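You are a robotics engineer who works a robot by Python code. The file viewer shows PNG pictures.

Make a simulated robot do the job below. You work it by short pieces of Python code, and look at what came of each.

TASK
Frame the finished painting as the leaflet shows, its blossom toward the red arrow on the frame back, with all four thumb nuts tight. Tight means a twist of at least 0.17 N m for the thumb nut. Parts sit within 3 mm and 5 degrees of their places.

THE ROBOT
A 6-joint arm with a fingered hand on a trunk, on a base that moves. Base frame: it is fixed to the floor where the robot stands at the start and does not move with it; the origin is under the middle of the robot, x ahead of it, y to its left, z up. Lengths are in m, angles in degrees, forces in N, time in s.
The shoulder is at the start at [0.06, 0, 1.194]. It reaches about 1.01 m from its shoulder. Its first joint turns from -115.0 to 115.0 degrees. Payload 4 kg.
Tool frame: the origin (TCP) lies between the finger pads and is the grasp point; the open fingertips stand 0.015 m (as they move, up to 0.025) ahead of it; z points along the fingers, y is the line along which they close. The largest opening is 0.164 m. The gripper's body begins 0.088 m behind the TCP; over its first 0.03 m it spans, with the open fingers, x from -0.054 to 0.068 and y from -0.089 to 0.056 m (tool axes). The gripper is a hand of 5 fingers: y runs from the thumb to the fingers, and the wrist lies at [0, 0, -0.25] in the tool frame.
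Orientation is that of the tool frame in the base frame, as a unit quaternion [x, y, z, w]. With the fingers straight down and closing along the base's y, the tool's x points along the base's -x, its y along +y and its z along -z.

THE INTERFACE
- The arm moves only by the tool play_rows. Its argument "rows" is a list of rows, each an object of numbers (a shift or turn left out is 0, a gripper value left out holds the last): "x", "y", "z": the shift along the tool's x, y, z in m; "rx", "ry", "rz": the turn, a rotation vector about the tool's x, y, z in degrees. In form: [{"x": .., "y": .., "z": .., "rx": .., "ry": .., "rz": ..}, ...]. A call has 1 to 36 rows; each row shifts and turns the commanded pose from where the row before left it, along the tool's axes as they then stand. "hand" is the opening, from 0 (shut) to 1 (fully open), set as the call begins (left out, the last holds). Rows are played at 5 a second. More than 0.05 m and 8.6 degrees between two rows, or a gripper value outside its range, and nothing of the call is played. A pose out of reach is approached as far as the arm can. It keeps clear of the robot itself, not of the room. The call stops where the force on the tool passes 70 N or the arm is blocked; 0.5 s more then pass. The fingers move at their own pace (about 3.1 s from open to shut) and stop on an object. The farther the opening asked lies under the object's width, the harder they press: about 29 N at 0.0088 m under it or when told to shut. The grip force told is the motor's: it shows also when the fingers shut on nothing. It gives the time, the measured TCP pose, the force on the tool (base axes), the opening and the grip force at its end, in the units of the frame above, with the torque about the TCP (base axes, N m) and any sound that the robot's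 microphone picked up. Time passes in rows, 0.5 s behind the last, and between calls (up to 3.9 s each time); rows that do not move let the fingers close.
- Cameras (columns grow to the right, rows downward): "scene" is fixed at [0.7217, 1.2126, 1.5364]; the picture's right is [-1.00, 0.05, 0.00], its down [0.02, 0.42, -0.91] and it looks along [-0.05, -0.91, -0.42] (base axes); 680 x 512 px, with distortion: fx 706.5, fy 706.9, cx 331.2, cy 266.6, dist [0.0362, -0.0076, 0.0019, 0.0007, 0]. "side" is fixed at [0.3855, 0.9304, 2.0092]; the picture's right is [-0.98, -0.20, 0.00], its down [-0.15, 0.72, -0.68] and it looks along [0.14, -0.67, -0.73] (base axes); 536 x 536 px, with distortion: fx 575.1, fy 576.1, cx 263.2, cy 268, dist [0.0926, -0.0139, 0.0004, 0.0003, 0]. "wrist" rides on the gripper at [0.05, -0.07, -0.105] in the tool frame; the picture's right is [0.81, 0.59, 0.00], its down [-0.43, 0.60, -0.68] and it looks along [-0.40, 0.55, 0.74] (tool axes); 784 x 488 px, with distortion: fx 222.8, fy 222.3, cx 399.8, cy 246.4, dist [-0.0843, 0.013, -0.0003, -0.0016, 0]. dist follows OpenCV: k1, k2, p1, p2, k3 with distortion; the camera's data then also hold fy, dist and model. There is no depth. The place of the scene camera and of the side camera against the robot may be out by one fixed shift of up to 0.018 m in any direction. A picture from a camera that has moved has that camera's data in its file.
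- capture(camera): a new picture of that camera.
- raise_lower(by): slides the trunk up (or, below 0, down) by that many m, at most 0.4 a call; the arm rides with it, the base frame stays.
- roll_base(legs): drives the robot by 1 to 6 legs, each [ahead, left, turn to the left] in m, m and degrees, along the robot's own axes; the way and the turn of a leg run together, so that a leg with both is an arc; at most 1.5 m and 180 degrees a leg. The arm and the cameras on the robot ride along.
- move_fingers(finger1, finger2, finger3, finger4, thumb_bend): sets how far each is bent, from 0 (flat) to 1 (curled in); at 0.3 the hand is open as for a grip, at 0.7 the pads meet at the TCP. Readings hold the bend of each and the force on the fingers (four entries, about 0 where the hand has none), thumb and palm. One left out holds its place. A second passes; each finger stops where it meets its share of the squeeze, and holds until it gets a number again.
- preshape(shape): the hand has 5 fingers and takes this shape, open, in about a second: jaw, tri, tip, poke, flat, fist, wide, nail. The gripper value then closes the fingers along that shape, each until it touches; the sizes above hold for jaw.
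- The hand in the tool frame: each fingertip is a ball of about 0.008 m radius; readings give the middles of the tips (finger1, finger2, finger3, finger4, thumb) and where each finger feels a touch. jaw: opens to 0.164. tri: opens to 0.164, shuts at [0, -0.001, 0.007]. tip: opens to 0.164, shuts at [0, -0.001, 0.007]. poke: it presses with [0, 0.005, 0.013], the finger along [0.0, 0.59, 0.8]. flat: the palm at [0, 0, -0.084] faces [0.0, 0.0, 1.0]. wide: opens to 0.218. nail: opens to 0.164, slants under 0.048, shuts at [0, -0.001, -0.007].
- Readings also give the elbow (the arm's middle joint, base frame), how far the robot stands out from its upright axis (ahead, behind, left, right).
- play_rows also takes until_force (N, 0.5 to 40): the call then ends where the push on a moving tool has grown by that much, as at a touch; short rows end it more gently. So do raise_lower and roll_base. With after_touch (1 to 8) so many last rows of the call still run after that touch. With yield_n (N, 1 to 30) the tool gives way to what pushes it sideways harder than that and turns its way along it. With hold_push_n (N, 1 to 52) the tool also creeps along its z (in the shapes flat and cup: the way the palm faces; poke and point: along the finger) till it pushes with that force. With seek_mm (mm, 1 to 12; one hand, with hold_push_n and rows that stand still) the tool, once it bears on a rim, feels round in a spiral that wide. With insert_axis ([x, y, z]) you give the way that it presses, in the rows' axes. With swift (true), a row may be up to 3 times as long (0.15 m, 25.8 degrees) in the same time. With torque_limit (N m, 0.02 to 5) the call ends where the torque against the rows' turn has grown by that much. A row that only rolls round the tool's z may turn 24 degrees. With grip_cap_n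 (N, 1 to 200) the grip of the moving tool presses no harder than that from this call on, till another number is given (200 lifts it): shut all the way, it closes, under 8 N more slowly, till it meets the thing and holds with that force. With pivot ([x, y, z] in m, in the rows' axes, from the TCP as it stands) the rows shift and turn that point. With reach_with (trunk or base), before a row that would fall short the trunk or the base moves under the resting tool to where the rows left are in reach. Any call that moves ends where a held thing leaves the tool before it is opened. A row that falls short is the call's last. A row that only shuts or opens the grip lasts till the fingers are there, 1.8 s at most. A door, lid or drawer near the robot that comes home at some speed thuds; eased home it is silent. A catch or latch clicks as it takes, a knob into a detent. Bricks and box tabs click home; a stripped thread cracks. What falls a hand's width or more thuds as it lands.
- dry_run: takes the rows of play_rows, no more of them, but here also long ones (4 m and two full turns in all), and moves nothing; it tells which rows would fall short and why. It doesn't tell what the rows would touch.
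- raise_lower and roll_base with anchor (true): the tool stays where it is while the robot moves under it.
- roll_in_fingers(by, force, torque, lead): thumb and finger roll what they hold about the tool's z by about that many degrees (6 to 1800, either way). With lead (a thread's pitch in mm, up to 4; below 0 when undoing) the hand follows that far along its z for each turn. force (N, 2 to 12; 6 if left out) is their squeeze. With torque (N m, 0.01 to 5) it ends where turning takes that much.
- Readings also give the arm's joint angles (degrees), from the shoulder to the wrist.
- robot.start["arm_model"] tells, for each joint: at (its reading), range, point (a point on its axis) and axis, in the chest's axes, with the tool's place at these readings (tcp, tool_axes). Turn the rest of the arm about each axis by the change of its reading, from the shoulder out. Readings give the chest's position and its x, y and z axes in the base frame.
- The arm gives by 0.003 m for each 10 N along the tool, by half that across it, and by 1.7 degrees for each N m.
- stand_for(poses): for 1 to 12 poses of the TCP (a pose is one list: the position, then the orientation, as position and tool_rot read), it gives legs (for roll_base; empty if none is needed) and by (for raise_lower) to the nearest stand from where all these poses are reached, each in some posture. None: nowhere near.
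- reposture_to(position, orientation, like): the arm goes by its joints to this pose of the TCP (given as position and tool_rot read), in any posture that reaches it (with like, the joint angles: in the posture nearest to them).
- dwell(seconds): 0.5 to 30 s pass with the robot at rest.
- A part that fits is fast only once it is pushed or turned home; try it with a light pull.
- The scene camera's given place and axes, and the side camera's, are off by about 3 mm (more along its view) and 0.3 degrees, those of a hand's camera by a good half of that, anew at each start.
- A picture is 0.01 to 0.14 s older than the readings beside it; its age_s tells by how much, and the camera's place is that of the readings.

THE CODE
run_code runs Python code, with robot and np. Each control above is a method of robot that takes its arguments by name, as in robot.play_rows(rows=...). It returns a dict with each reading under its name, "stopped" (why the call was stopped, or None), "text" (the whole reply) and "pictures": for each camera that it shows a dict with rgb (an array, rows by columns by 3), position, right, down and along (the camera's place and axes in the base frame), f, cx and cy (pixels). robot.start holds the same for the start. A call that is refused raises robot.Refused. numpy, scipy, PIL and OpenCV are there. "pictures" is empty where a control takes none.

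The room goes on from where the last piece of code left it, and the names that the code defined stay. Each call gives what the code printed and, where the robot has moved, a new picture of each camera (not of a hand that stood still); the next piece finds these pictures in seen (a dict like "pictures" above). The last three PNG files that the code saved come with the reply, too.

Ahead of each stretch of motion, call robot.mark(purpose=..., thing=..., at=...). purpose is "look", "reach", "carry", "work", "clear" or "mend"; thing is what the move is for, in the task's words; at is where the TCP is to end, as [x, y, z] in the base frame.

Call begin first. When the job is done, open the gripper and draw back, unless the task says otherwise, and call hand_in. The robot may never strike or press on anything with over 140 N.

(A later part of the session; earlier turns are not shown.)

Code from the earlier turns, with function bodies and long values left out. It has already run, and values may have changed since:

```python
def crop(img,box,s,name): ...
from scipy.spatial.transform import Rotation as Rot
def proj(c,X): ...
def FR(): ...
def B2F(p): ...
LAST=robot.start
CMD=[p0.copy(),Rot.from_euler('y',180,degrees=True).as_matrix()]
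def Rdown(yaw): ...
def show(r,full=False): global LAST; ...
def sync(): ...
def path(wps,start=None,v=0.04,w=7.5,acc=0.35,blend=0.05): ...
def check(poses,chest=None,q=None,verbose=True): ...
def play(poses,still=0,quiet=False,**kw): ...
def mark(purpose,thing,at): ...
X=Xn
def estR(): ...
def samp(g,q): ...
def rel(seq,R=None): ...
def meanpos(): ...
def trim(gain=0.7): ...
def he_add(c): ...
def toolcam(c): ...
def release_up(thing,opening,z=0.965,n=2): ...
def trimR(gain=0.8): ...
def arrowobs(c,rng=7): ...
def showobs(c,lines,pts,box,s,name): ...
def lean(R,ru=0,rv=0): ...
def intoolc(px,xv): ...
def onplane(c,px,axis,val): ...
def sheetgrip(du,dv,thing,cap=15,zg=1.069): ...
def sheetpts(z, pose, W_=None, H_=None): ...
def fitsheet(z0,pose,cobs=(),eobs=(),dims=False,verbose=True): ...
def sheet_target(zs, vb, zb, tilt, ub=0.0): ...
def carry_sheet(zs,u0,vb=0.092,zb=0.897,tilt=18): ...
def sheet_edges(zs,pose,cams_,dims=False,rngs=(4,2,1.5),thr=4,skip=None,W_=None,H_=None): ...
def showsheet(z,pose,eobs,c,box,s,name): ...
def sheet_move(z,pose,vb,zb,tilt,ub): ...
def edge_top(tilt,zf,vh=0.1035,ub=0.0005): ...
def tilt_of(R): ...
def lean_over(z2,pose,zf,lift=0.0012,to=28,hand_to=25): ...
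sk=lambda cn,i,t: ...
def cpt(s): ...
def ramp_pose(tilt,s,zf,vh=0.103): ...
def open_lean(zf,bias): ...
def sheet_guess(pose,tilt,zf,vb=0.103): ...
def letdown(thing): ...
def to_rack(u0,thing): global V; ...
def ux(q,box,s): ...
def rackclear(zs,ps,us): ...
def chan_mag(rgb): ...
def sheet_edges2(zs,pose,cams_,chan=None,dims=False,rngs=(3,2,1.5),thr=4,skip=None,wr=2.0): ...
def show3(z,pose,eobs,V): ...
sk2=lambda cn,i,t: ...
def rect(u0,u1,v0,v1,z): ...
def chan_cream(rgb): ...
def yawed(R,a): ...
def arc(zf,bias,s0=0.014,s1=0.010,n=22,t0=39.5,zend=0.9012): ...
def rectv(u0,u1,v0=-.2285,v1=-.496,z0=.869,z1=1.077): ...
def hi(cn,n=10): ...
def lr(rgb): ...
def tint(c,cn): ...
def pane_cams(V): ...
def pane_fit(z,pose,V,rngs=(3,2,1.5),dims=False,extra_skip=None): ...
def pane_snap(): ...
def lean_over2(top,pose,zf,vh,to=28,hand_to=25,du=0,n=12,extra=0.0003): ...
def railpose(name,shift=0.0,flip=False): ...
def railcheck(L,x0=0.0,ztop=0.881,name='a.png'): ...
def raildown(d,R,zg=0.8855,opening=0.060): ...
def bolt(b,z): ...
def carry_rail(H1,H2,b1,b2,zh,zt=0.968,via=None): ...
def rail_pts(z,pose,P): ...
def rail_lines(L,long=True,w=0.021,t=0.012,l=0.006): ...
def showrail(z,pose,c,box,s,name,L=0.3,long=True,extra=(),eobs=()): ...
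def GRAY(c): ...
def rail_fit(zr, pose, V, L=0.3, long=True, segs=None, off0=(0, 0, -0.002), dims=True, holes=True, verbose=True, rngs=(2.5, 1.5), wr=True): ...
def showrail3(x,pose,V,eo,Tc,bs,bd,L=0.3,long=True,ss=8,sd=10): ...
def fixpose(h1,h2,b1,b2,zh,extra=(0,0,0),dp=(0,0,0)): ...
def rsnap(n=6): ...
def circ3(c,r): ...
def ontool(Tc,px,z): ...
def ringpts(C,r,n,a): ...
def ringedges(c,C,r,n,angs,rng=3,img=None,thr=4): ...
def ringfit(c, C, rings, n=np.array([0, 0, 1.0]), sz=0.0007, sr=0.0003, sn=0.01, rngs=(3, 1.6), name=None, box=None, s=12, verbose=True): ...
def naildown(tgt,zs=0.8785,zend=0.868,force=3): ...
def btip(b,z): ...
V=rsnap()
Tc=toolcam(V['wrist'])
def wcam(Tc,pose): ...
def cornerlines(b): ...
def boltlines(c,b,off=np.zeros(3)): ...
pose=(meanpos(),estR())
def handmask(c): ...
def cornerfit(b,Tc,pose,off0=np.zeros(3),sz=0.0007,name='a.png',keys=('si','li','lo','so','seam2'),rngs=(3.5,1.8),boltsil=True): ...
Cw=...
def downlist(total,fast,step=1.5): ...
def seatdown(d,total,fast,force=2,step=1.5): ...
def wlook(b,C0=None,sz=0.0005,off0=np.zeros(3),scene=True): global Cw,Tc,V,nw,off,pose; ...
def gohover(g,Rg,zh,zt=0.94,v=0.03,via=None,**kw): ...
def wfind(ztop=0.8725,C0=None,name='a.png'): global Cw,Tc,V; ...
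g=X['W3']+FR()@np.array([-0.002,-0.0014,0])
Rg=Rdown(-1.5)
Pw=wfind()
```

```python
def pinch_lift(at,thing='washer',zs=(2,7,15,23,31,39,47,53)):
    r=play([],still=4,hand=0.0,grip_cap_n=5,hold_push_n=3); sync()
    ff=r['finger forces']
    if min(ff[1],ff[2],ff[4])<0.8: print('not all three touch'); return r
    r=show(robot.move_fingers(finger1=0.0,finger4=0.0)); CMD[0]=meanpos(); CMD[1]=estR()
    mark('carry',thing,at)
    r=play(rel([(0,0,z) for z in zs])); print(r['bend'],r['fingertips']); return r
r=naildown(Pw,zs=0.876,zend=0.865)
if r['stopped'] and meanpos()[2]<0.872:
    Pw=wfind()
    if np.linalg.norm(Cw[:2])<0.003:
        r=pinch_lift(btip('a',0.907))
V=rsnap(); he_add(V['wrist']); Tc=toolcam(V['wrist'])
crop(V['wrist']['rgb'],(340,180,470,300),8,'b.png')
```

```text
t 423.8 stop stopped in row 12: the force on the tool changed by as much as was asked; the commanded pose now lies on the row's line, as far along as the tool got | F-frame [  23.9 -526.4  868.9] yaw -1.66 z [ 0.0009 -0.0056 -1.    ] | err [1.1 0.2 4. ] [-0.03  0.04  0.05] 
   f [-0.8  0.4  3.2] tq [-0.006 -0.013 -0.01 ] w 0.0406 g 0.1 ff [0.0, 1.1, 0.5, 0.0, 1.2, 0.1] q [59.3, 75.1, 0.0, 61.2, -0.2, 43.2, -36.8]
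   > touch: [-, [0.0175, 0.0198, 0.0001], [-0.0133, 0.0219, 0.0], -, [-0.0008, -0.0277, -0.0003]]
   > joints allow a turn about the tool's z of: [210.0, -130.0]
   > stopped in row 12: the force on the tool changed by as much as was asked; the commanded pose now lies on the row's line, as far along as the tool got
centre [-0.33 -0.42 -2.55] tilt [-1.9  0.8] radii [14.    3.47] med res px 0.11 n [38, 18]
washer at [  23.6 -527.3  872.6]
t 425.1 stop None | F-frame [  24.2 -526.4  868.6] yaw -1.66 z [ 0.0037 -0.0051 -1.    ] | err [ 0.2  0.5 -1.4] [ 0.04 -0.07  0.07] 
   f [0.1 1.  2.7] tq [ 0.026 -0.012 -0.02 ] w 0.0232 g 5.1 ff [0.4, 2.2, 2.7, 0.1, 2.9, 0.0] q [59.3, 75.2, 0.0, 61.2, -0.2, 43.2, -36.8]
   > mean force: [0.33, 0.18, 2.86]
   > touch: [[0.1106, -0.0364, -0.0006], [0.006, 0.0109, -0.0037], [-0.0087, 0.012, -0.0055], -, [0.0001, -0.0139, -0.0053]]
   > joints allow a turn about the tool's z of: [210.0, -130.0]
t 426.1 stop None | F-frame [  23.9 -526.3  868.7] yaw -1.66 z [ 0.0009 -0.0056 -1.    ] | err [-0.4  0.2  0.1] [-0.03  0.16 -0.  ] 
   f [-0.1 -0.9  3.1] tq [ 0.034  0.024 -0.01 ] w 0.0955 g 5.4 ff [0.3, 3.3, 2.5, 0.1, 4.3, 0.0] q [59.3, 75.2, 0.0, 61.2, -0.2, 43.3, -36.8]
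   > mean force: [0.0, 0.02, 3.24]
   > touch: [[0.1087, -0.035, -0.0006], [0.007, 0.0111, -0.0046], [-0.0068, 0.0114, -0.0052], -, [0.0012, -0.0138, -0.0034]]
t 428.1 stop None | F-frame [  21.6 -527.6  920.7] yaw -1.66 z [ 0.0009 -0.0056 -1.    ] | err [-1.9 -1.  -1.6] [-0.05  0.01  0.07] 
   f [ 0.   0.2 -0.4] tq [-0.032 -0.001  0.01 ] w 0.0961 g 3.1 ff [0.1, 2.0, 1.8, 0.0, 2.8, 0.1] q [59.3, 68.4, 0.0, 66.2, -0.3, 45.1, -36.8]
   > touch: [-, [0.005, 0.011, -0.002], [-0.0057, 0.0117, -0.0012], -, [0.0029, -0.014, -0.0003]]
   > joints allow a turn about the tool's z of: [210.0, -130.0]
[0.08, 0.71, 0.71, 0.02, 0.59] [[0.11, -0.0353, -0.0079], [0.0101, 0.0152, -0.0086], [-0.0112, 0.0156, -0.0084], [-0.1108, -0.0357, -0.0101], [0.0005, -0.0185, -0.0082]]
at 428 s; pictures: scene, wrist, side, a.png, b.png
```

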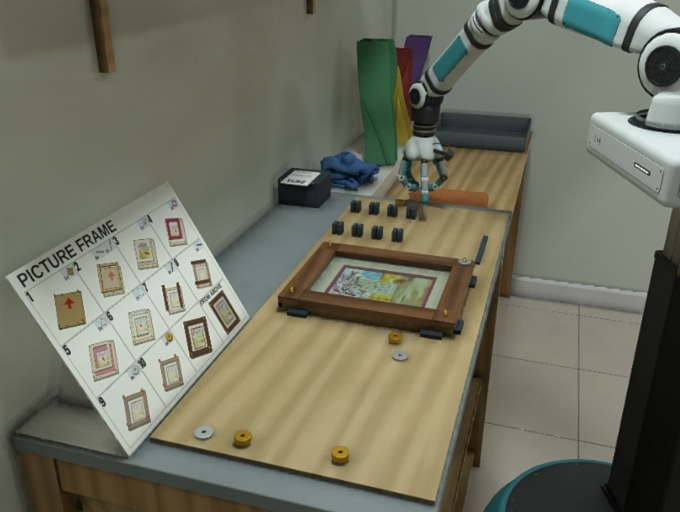

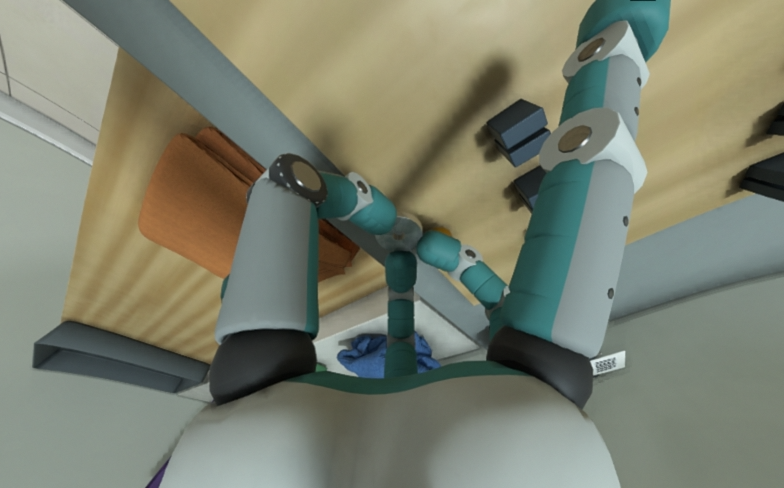

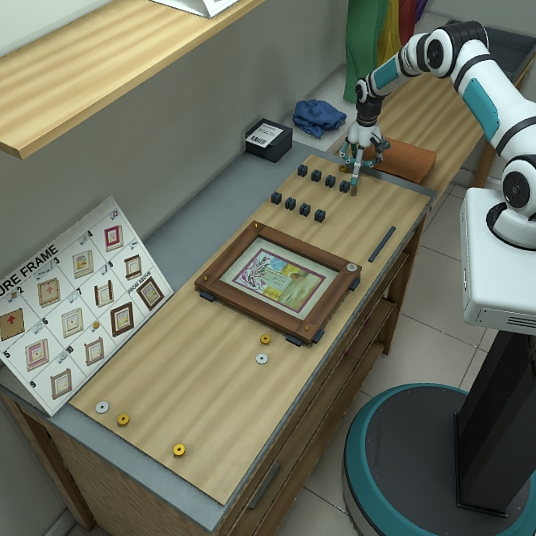

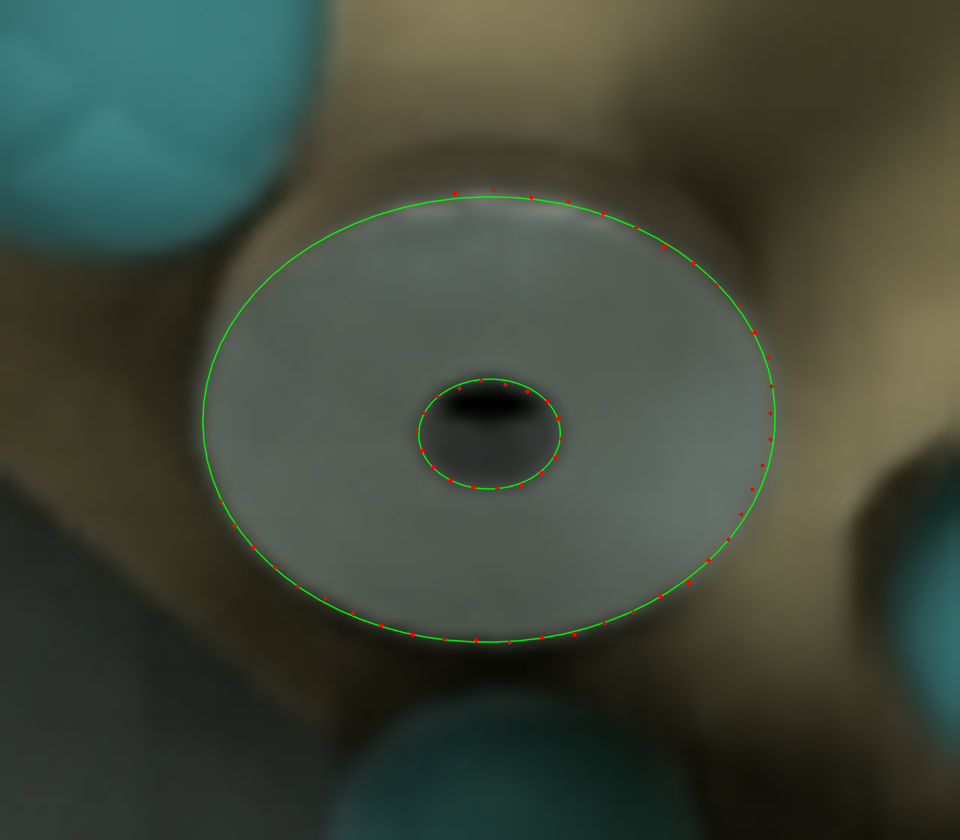

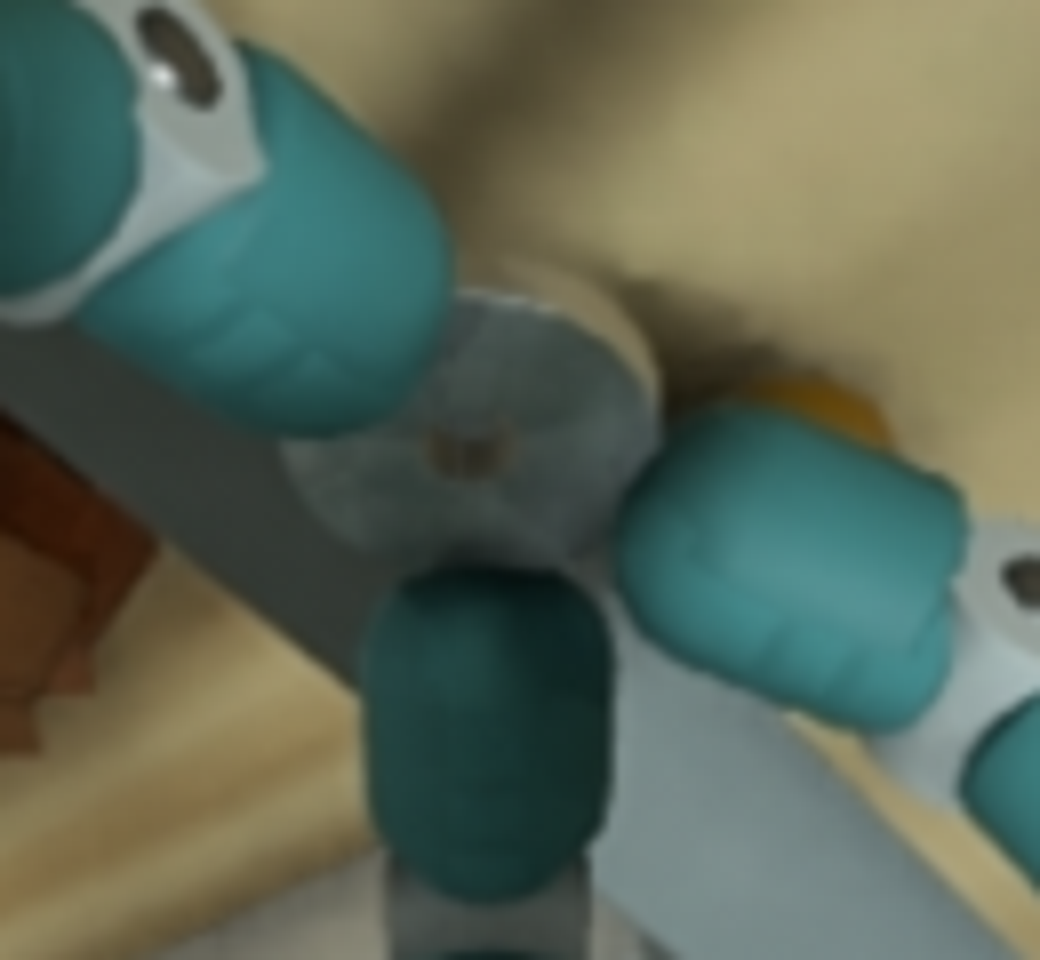

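```python
def wcarry(b,Rg,zh=0.944,zt=0.947,v=0.024):
    trim(); trimR(); top=btip(b,zh); mid=CMD[0]+0.2*(top-CMD[0]); mid[2]=zt
    Rm=CMD[1]@Rot.from_rotvec(0.2*Rot.from_matrix(CMD[1].T@Rg).as_rotvec()).as_matrix()
    ps=path([(mid,Rm),(top,Rg)],v=v,w=6,acc=0.18,blend=0.04); Q,E=check(ps); assert E.max()<0.05
    r=play(ps,still=1); trim(); trimR(); return r
r=wcarry('a',Rdown(-1.5))
d=wlook('a',C0=np.array([-0.0005,0.0002,-0.0003]),off0=np.array([0,0,0.0003]))
```

```text
ik: maxerr 0.000 min [ 21.  59.   0.  67.  -0.  40. -37.] max [59. 68.  0. 81. -0. 45.  1.] step [2. 2. 0. 2. 0. 1. 2.] n 23
t 433.8 stop None | F-frame [ 149.5 -120.3  943.6] yaw -1.57 z [-0.0016  0.0012 -1.    ] | err [-0.1  0.1 -0.4] [ 0.07  0.09 -0.07] 
   f [0.  0.  0.4] tq [0.05  0.008 0.02 ] w 0.0961 g 3.3 ff [0.0, 2.0, 1.7, 0.1, 2.7, 0.1] q [21.3, 63.0, 0.0, 73.2, 0.0, 43.8, 0.8]
   > touch: [-, [0.005, 0.0124, -0.0015], [-0.0062, 0.0123, -0.0005], -, [0.0029, -0.0137, -0.0011]]
   > joints allow a turn about the tool's z of: [170.0, -170.0]
frame offset F [ 0.34  0.1  -0.24] {'si': (24, np.float64(0.08)), 'li': (1, np.float64(0.77)), 'lo': (2, np.float64(0.16)), 'so': (17, np.float64(-0.03))}
centre [-0.51 -0.52 -0.35] tilt [3.9 1.3] radii [14.01  3.31] med res px 0.18 n [29, 18]
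washer top - bolt tip (F) [-0.96 -0.48 27.49]
at 434 s; pictures: scene, wrist, side, a.png, b.png, c.png
```

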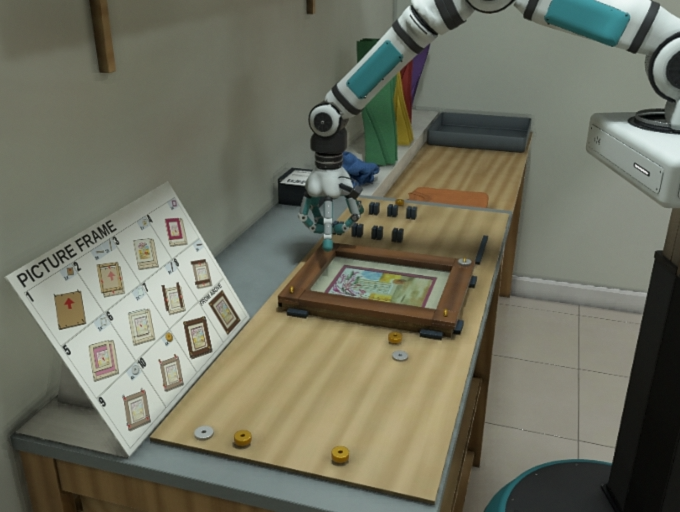

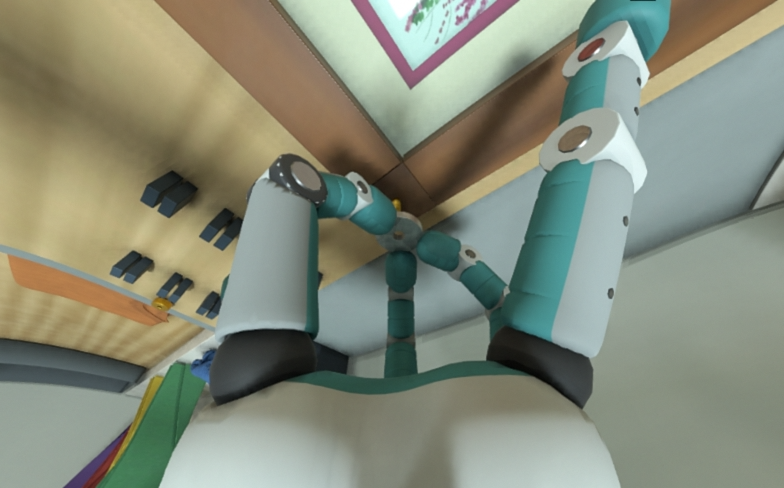

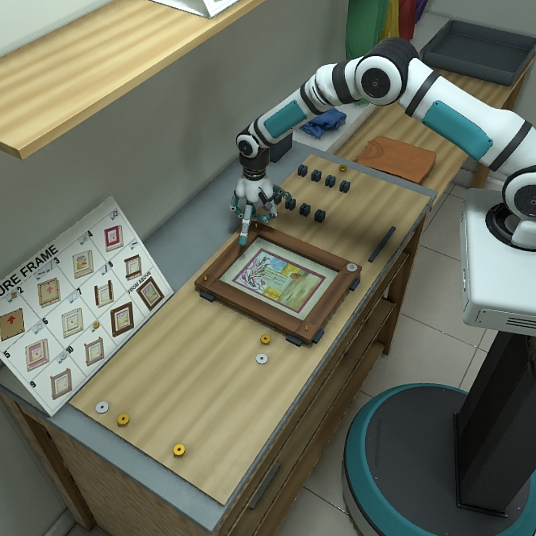

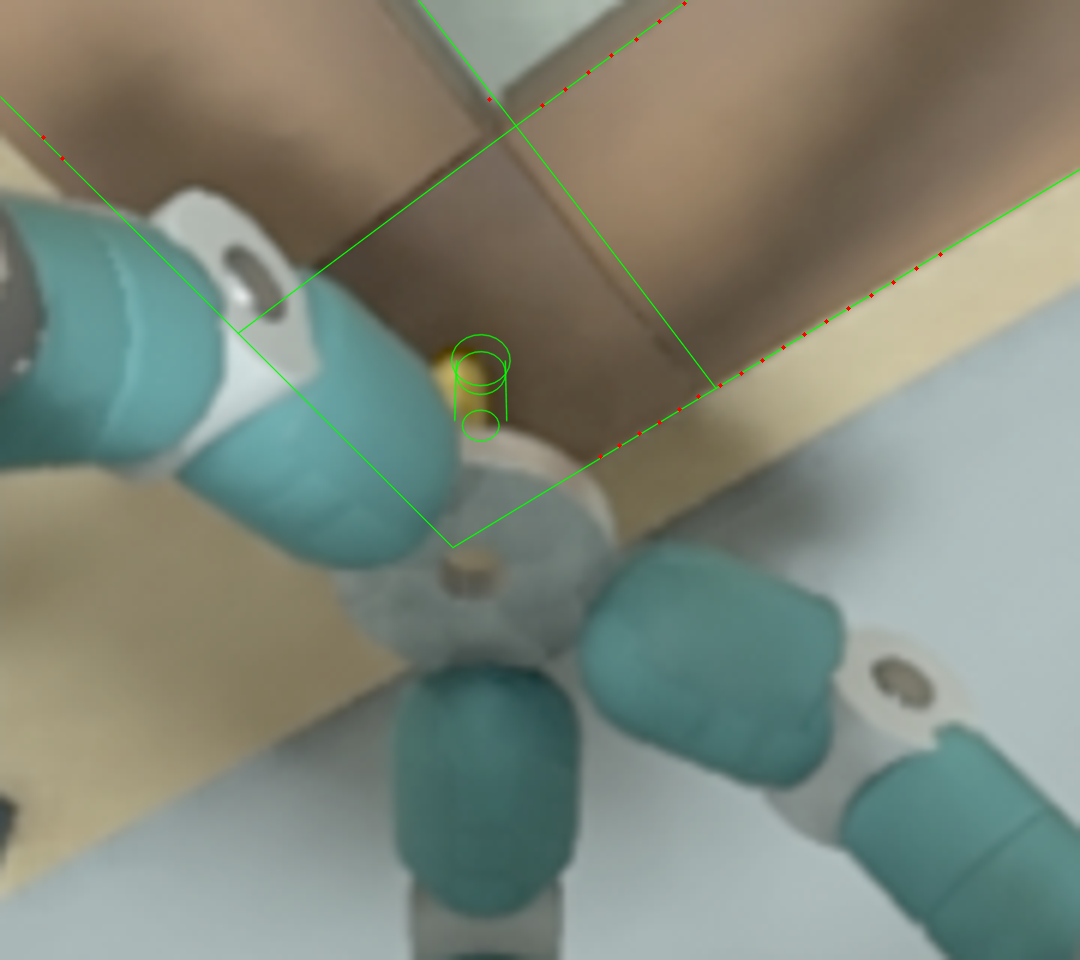

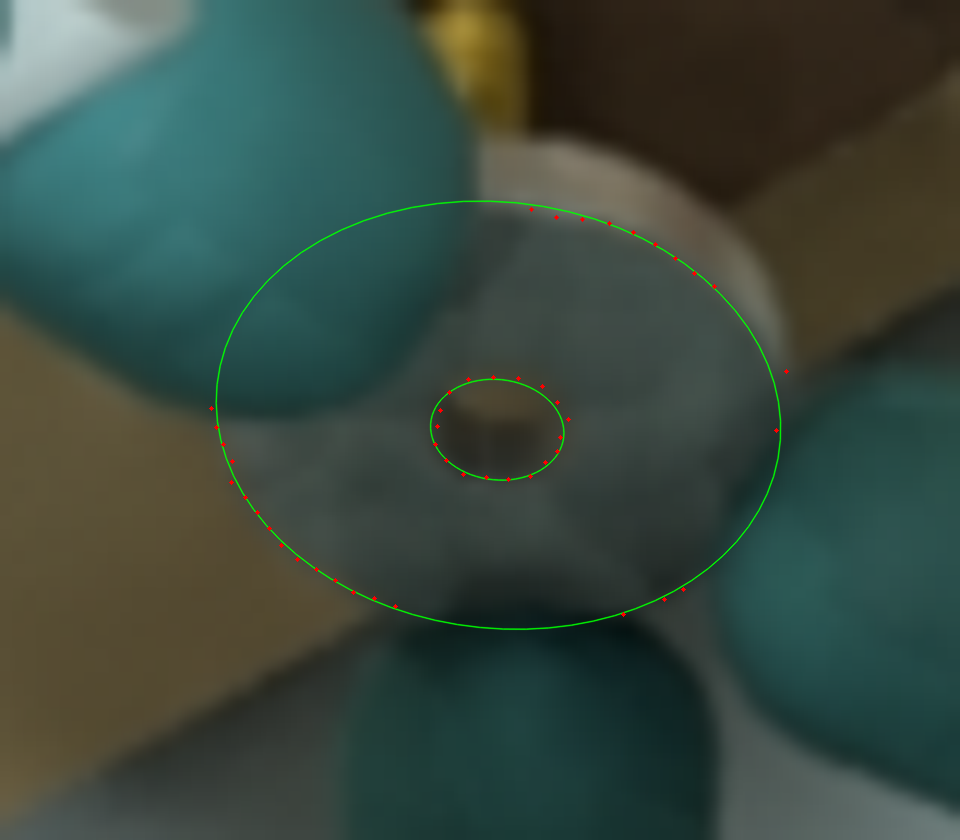

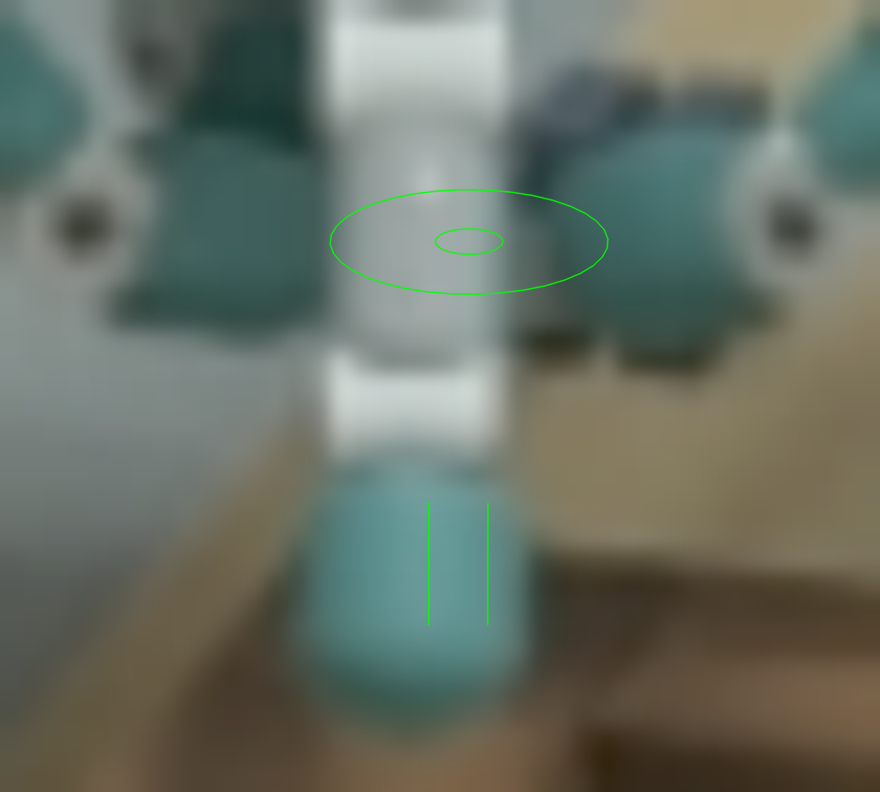

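```python
off=cornerfit('a',Tc,pose,off0=FR()@np.array([0.0003,-0.0025,0.0]))
Pw=pose[0]+pose[1]@Cw; d=(Pw-btip('a',0.9165)-off)@FR()*1000; print(d)
def boltedge(b,off,zs=(0.906,0.908,0.910,0.912)):
    # tangential offset (mm) of the bolt's right silhouette against the model, wrist picture
    Wc=wcam(Tc,pose); im=Wc['rgb'].astype(np.float32); Y=(im[...,0]+im[...,1])/2-im[...,2]; out=[]
    for z in zs:
        P=btip(b,z)+off; s=np.cross(P-Wc['position'],[0,0,1.]); s/=np.linalg.norm(s); s*=np.sign(proj(Wc,P+s*.001)[0]-proj(Wc,P)[0])
        t=np.arange(0,6.5,0.05); v=samp(Y,proj(Wc,P+t[:,None]*s/1000)); g_=np.convolve(np.gradient(v),np.ones(11)/11,'same'); out.append(t[np.argmin(g_[5:-5])+5]-3)
    print('right edge off',np.round(out,2),'dir F',np.round(s@FR(),2)); return out
boltedge('a',off)
```

```text
frame offset F [ 0.34 -3.38 -0.25] {'si': (24, np.float64(0.08)), 'li': (24, np.float64(-0.02)), 'lo': (2, np.float64(-0.04)), 'so': (16, np.float64(-0.02))}
[-0.9641  3.0007 27.4963]
right edge off [0.05 0.1  0.1  0.1 ] dir F [0.64 0.77 0.  ]
at 434 s; pictures: a.png
```

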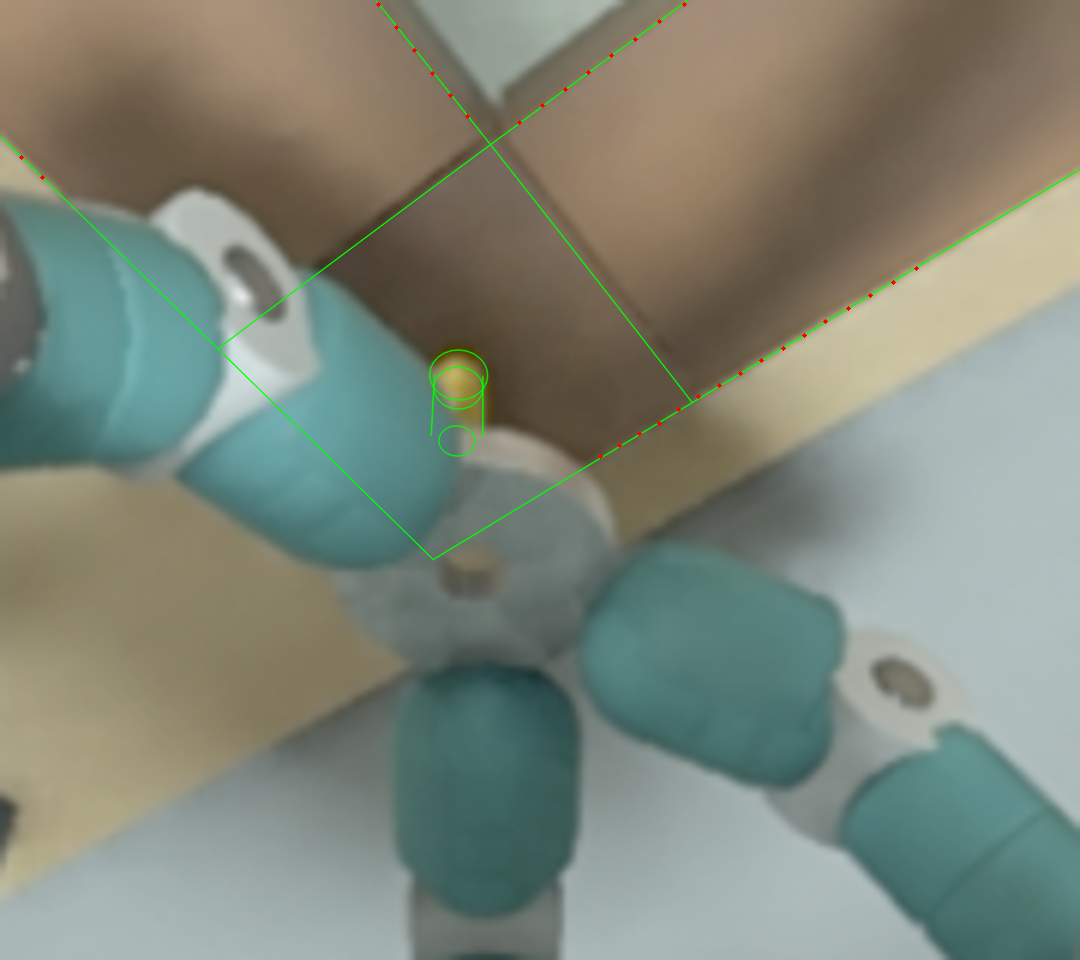

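```python
offA=off.copy()
r=seatdown((0.85,-3.2),42,19.5)
d=wlook('a',C0=np.array([-0.0005,-0.0003,-0.0005]),off0=offA)
```

```text
t 436.4 stop stopped in row 10: the force on the tool changed by as much as was asked; the commanded pose now lies on the row's line, as far along as the tool got | F-frame [ 150.1 -122.7  919.4] yaw -1.25 z [-0.0012 -0.0016 -1.    ] | err [-0.3  0.8 17.8] [-0.11 -0.02  0.29] 
   f [-0.7  1.   0.4] tq [-0.002 -0.022 -0.05 ] w 0.0961 g 3.2 ff [0.0, 1.8, 1.6, 0.1, 3.0, 0.0] q [21.6, 66.0, 0.0, 71.4, 0.0, 42.7, 0.3]
   > touch: [-, [0.0052, 0.0126, -0.0003], [-0.0058, 0.0113, -0.0003], -, [0.0014, -0.0144, -0.0009]]
   > joints allow a turn about the tool's z of: [170.0, -170.0]
   > stopped in row 10: the force on the tool changed by as much as was asked; the commanded pose now lies on the row's line, as far along as the tool got
TCP [ 149.8 -123.1  919.3]
frame offset F [-0.18 -2.34 -0.22] {'si': (24, np.float64(0.09)), 'li': (24, np.float64(0.02)), 'so': (13, np.float64(-0.03))}
centre [ 0.05 -0.78 -0.61] tilt [3.2 0.8] radii [14.02  3.36] med res px 0.14 n [31, 18]
washer top - bolt tip (F) [-0.43 -0.26  3.67]
at 436 s; pictures: scene, wrist, side, a.png, b.png, c.png
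```

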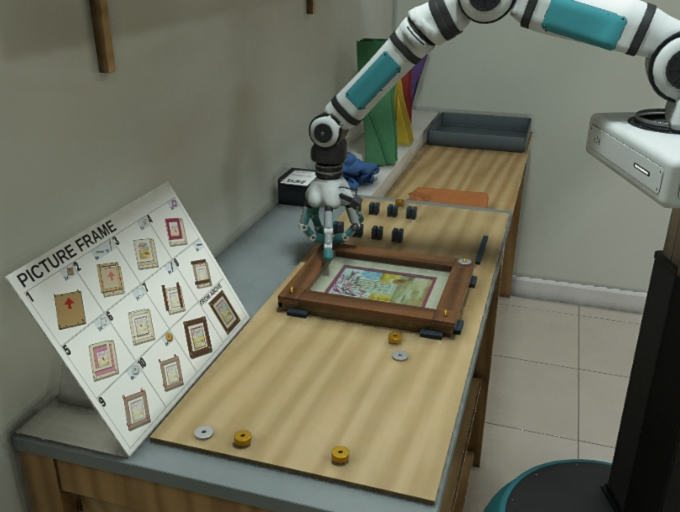

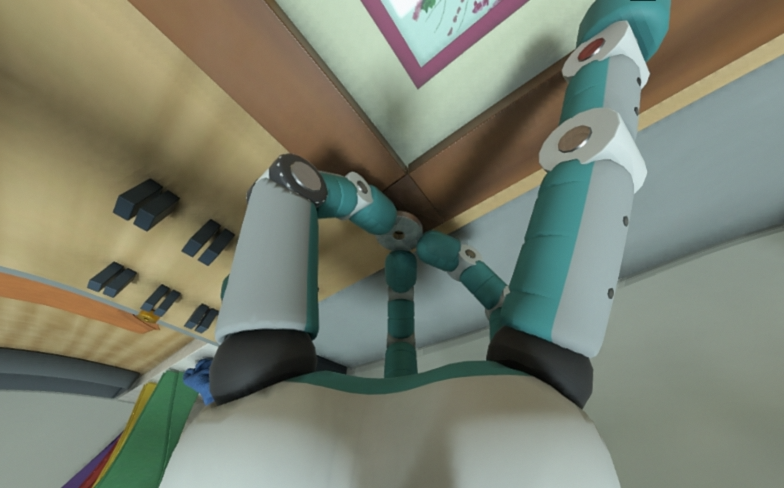

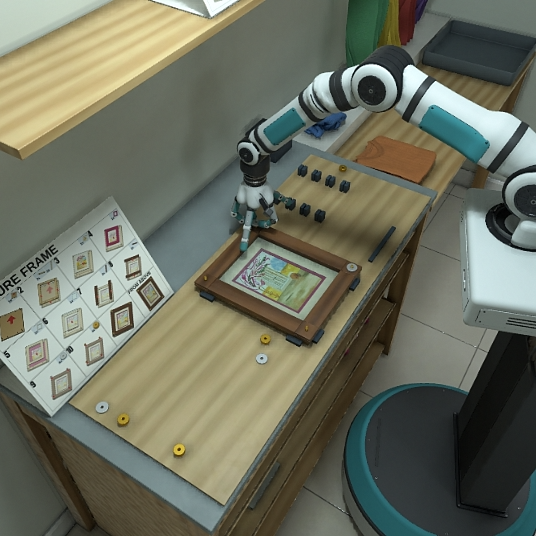

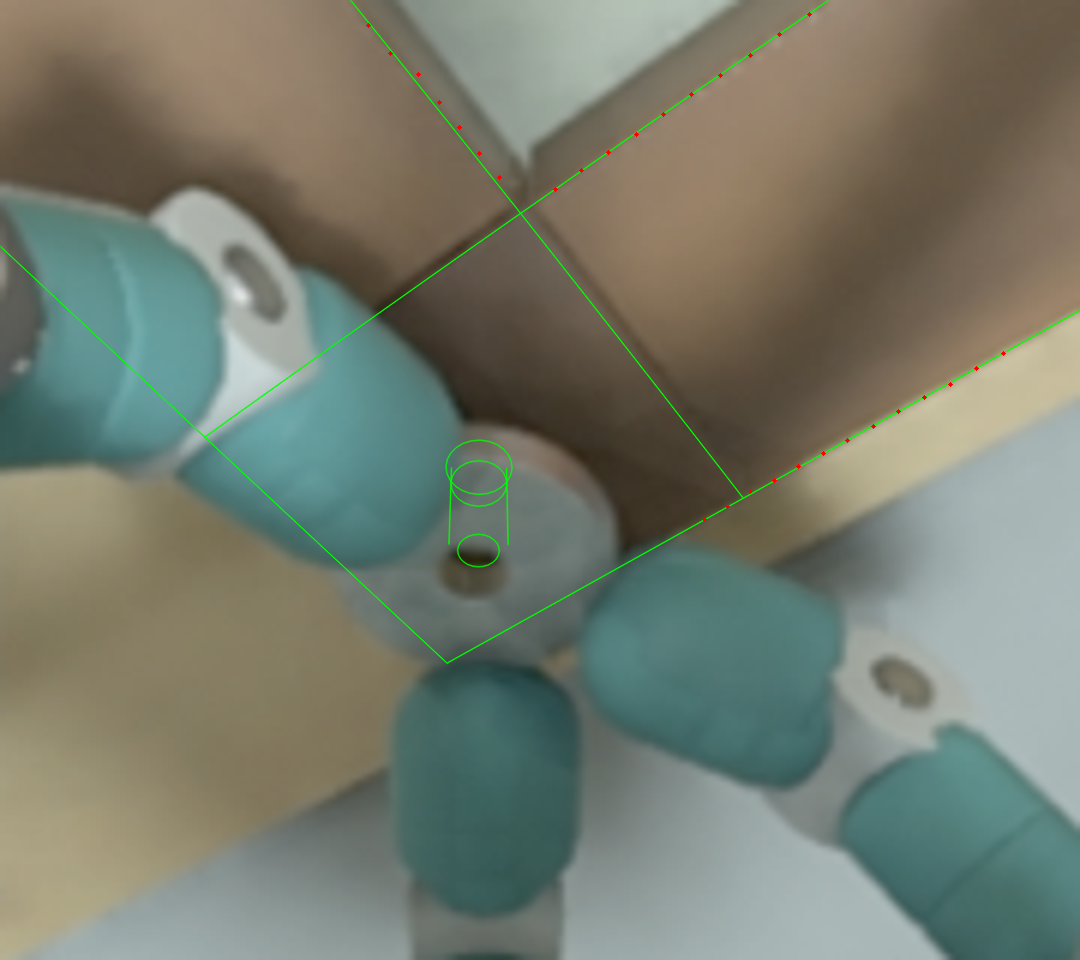

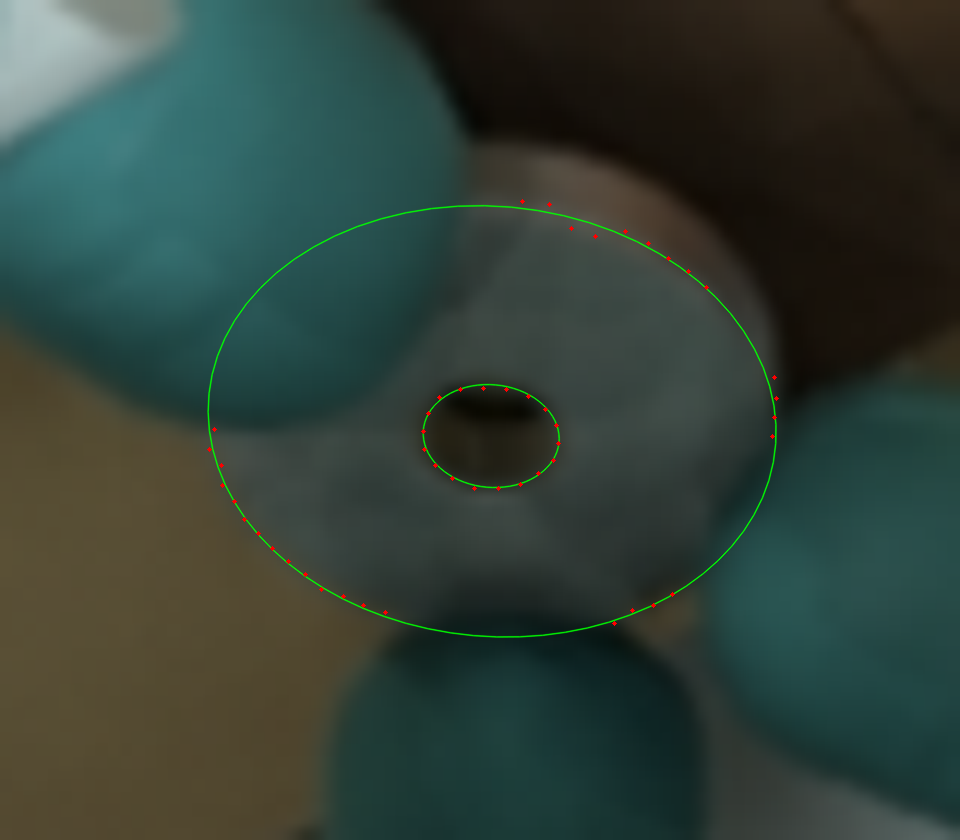

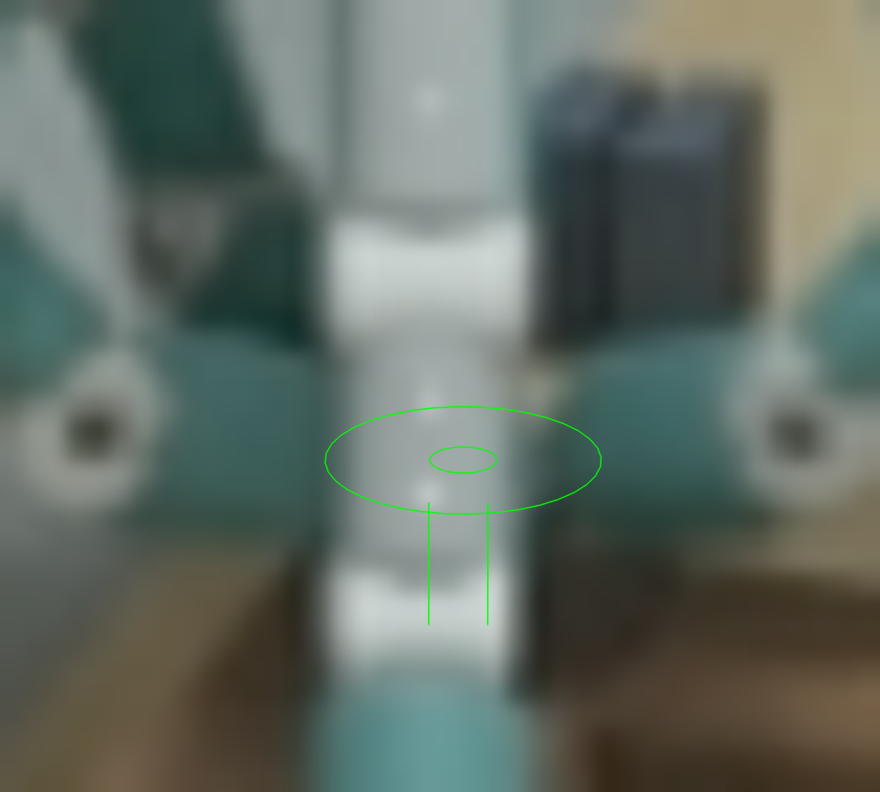

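```python
def Fmean():
    for l in LAST['text'].split('\n'):
        if l.startswith('mean force'): return np.array(eval(l.split(':')[1]))@FR()
def ease(d,n=4,still=5,push=1.5):
    r=play(rel([(d[0]*i/n,d[1]*i/n,0) for i in range(1,n+1)]),still=still,hold_push_n=push); sync()
    CMD[0]=meanpos(); CMD[1]=estR(); print('TCP',np.round(B2F(meanpos())*1000,1),'mean F',np.round(Fmean(),2)); return r
r=ease((-0.4,0.8))
d=wlook('a',C0=np.array([-0.0003,-0.0004,-0.0005]),off0=offA)
```

```text
t 438.5 stop None | F-frame [ 150.4 -122.6  914.1] yaw -1.25 z [-0.0012 -0.0016 -1.    ] | err [ 1.  -0.3 -5.2] [-0.04 -0.08  0.04] 
   f [0.3 0.1 0.3] tq [0.019 0.007 0.02 ] w 0.0961 g 3.7 ff [0.1, 2.0, 1.8, 0.1, 2.8, 0.0] q [21.5, 66.6, 0.0, 71.0, 0.0, 42.4, 0.4]
   > mean force: [-0.12, -0.13, -0.45]
   > touch: [-, [0.0052, 0.0124, -0.0007], [-0.006, 0.0117, -0.0003], -, [0.0018, -0.014, -0.001]]
   > joints allow a turn about the tool's z of: [170.0, -170.0]
TCP [ 150.2 -122.5  914.4] mean F [-0.07 -0.16 -0.45]
frame offset F [ 0.49 -2.74  0.74] {'si': (24, np.float64(0.09)), 'li': (24, np.float64(0.03)), 'so': (11, np.float64(-0.01)), 'seam2': (1, np.float64(-0.35))}
centre [ 0.13 -0.94 -0.62] tilt [3.3 1.7] radii [14.04  3.31] med res px 0.19 n [31, 18]
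washer top - bolt tip (F) [-0.78  0.77 -2.26]
at 438 s; pictures: scene, wrist, side, a.png, b.png, c.png
```

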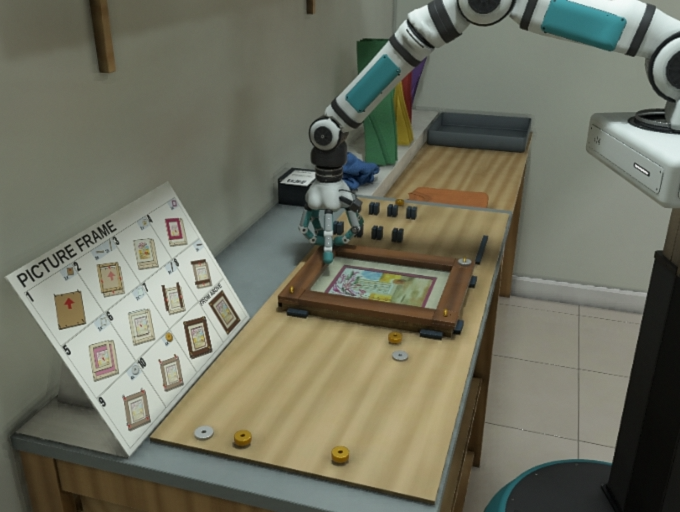

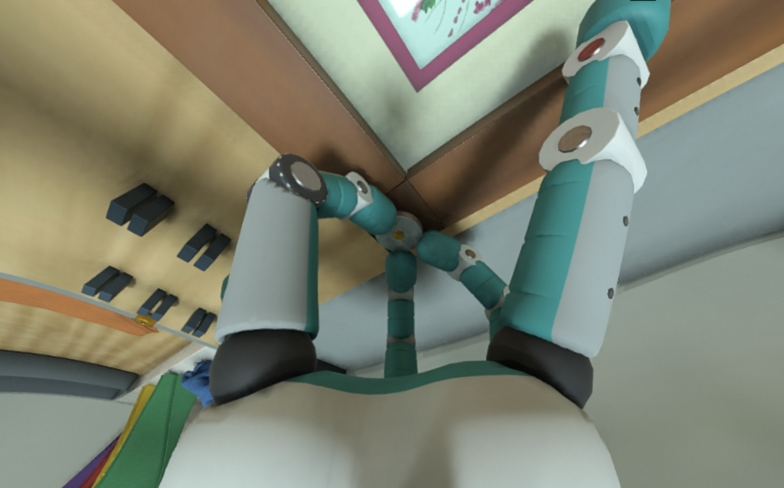

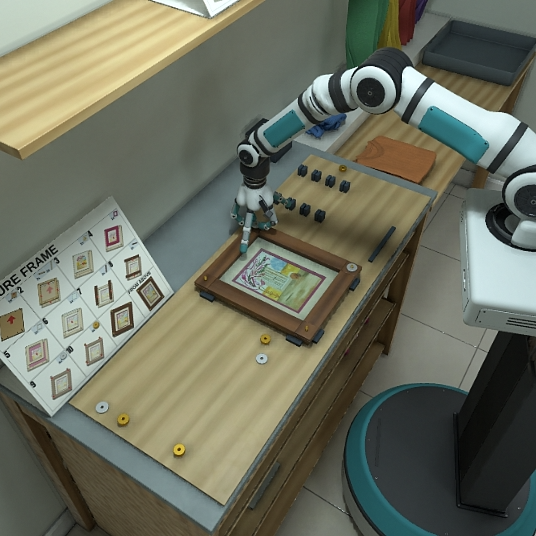

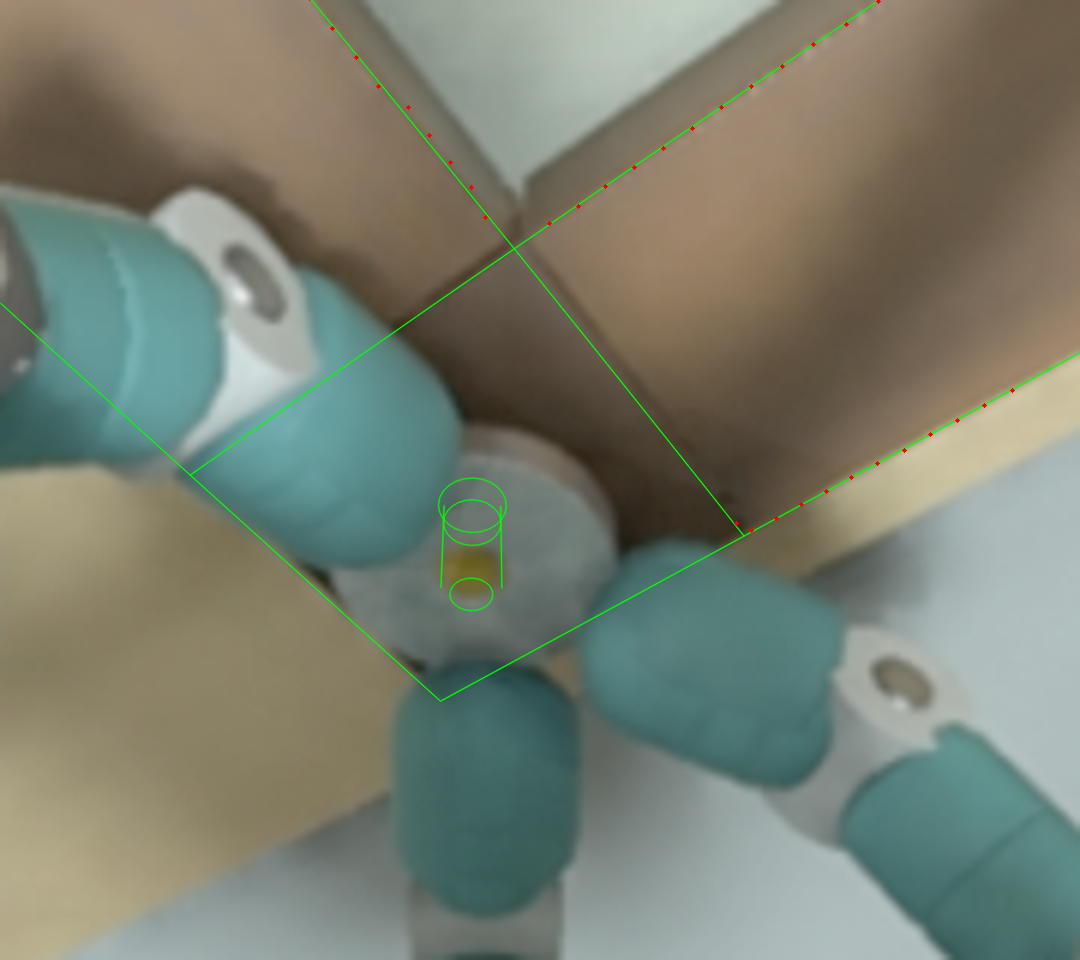

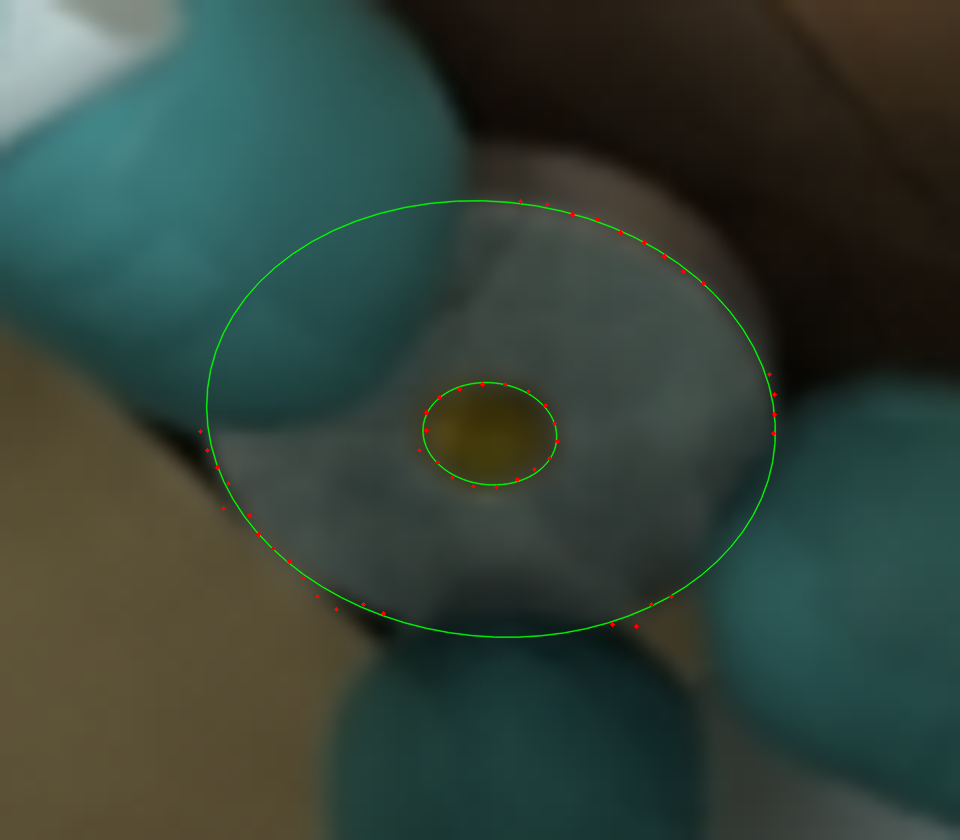

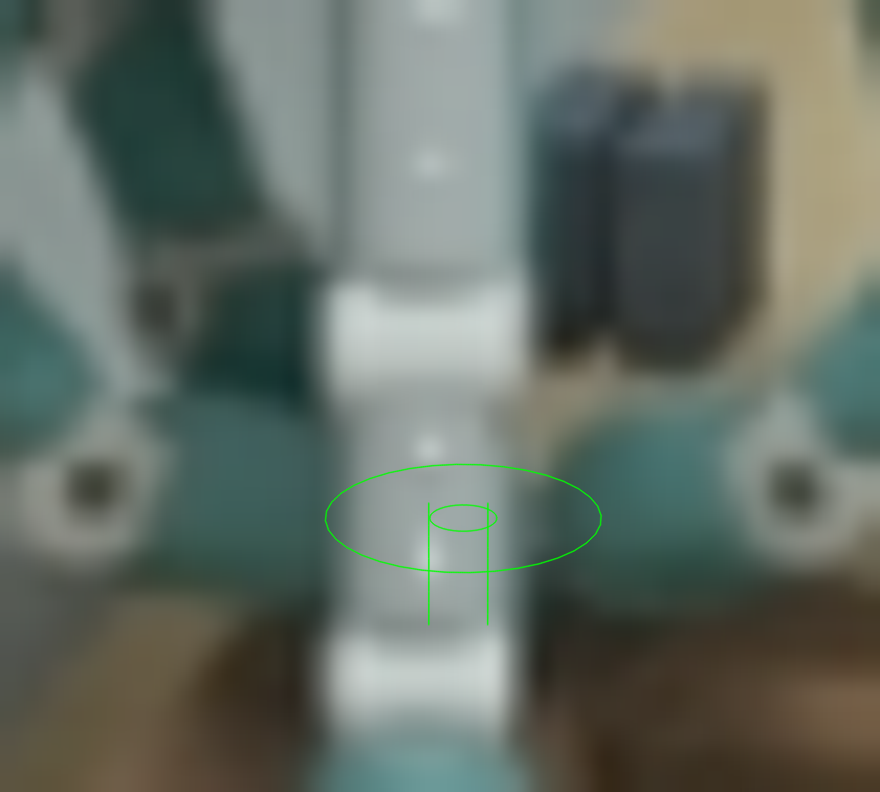

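```python
r=seatdown((-0.15,0.1),13,0)
d=wlook('a',C0=np.array([-0.0003,-0.0004,-0.0005]),off0=offA)
```

```text
t 440.0 stop stopped in row 5: the force on the tool changed by as much as was asked; the commanded pose now lies on the row's line, as far along as the tool got | F-frame [ 150.5 -122.6  909.5] yaw -1.25 z [-0.0012 -0.0016 -1.    ] | err [ 0.4 -0.2  8.6] [-0.04 -0.03  0.05] 
   f [-0.1 -0.4  0.7] tq [-0.013  0.006 -0.01 ] w 0.0975 g 3.6 ff [0.2, 1.9, 2.5, 0.0, 3.8, 0.1] q [21.4, 67.2, 0.0, 70.6, 0.0, 42.2, 0.4]
   > touch: [-, [0.0048, 0.0124, -0.0016], [-0.0057, 0.0121, -0.0011], -, [0.0008, -0.0138, -0.001]]
   > joints allow a turn about the tool's z of: [170.0, -170.0]
   > stopped in row 5: the force on the tool changed by as much as was asked; the commanded pose now lies on the row's line, as far along as the tool got
TCP [ 150.3 -122.   909.8]
frame offset F [ 0.32 -2.74  0.07] {'si': (24, np.float64(0.03)), 'li': (24, np.float64(0.02)), 'lo': (3, np.float64(0.66)), 'so': (10, np.float64(-0.13))}
centre [ 0.19 -0.99 -0.71] tilt [ 0.2 -0.2] radii [14.11  3.3 ] med res px 0.15 n [32, 18]
washer top - bolt tip (F) [-0.6   1.36 -6.08]
at 440 s; pictures: scene, wrist, side, a.png, b.png, c.png
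```

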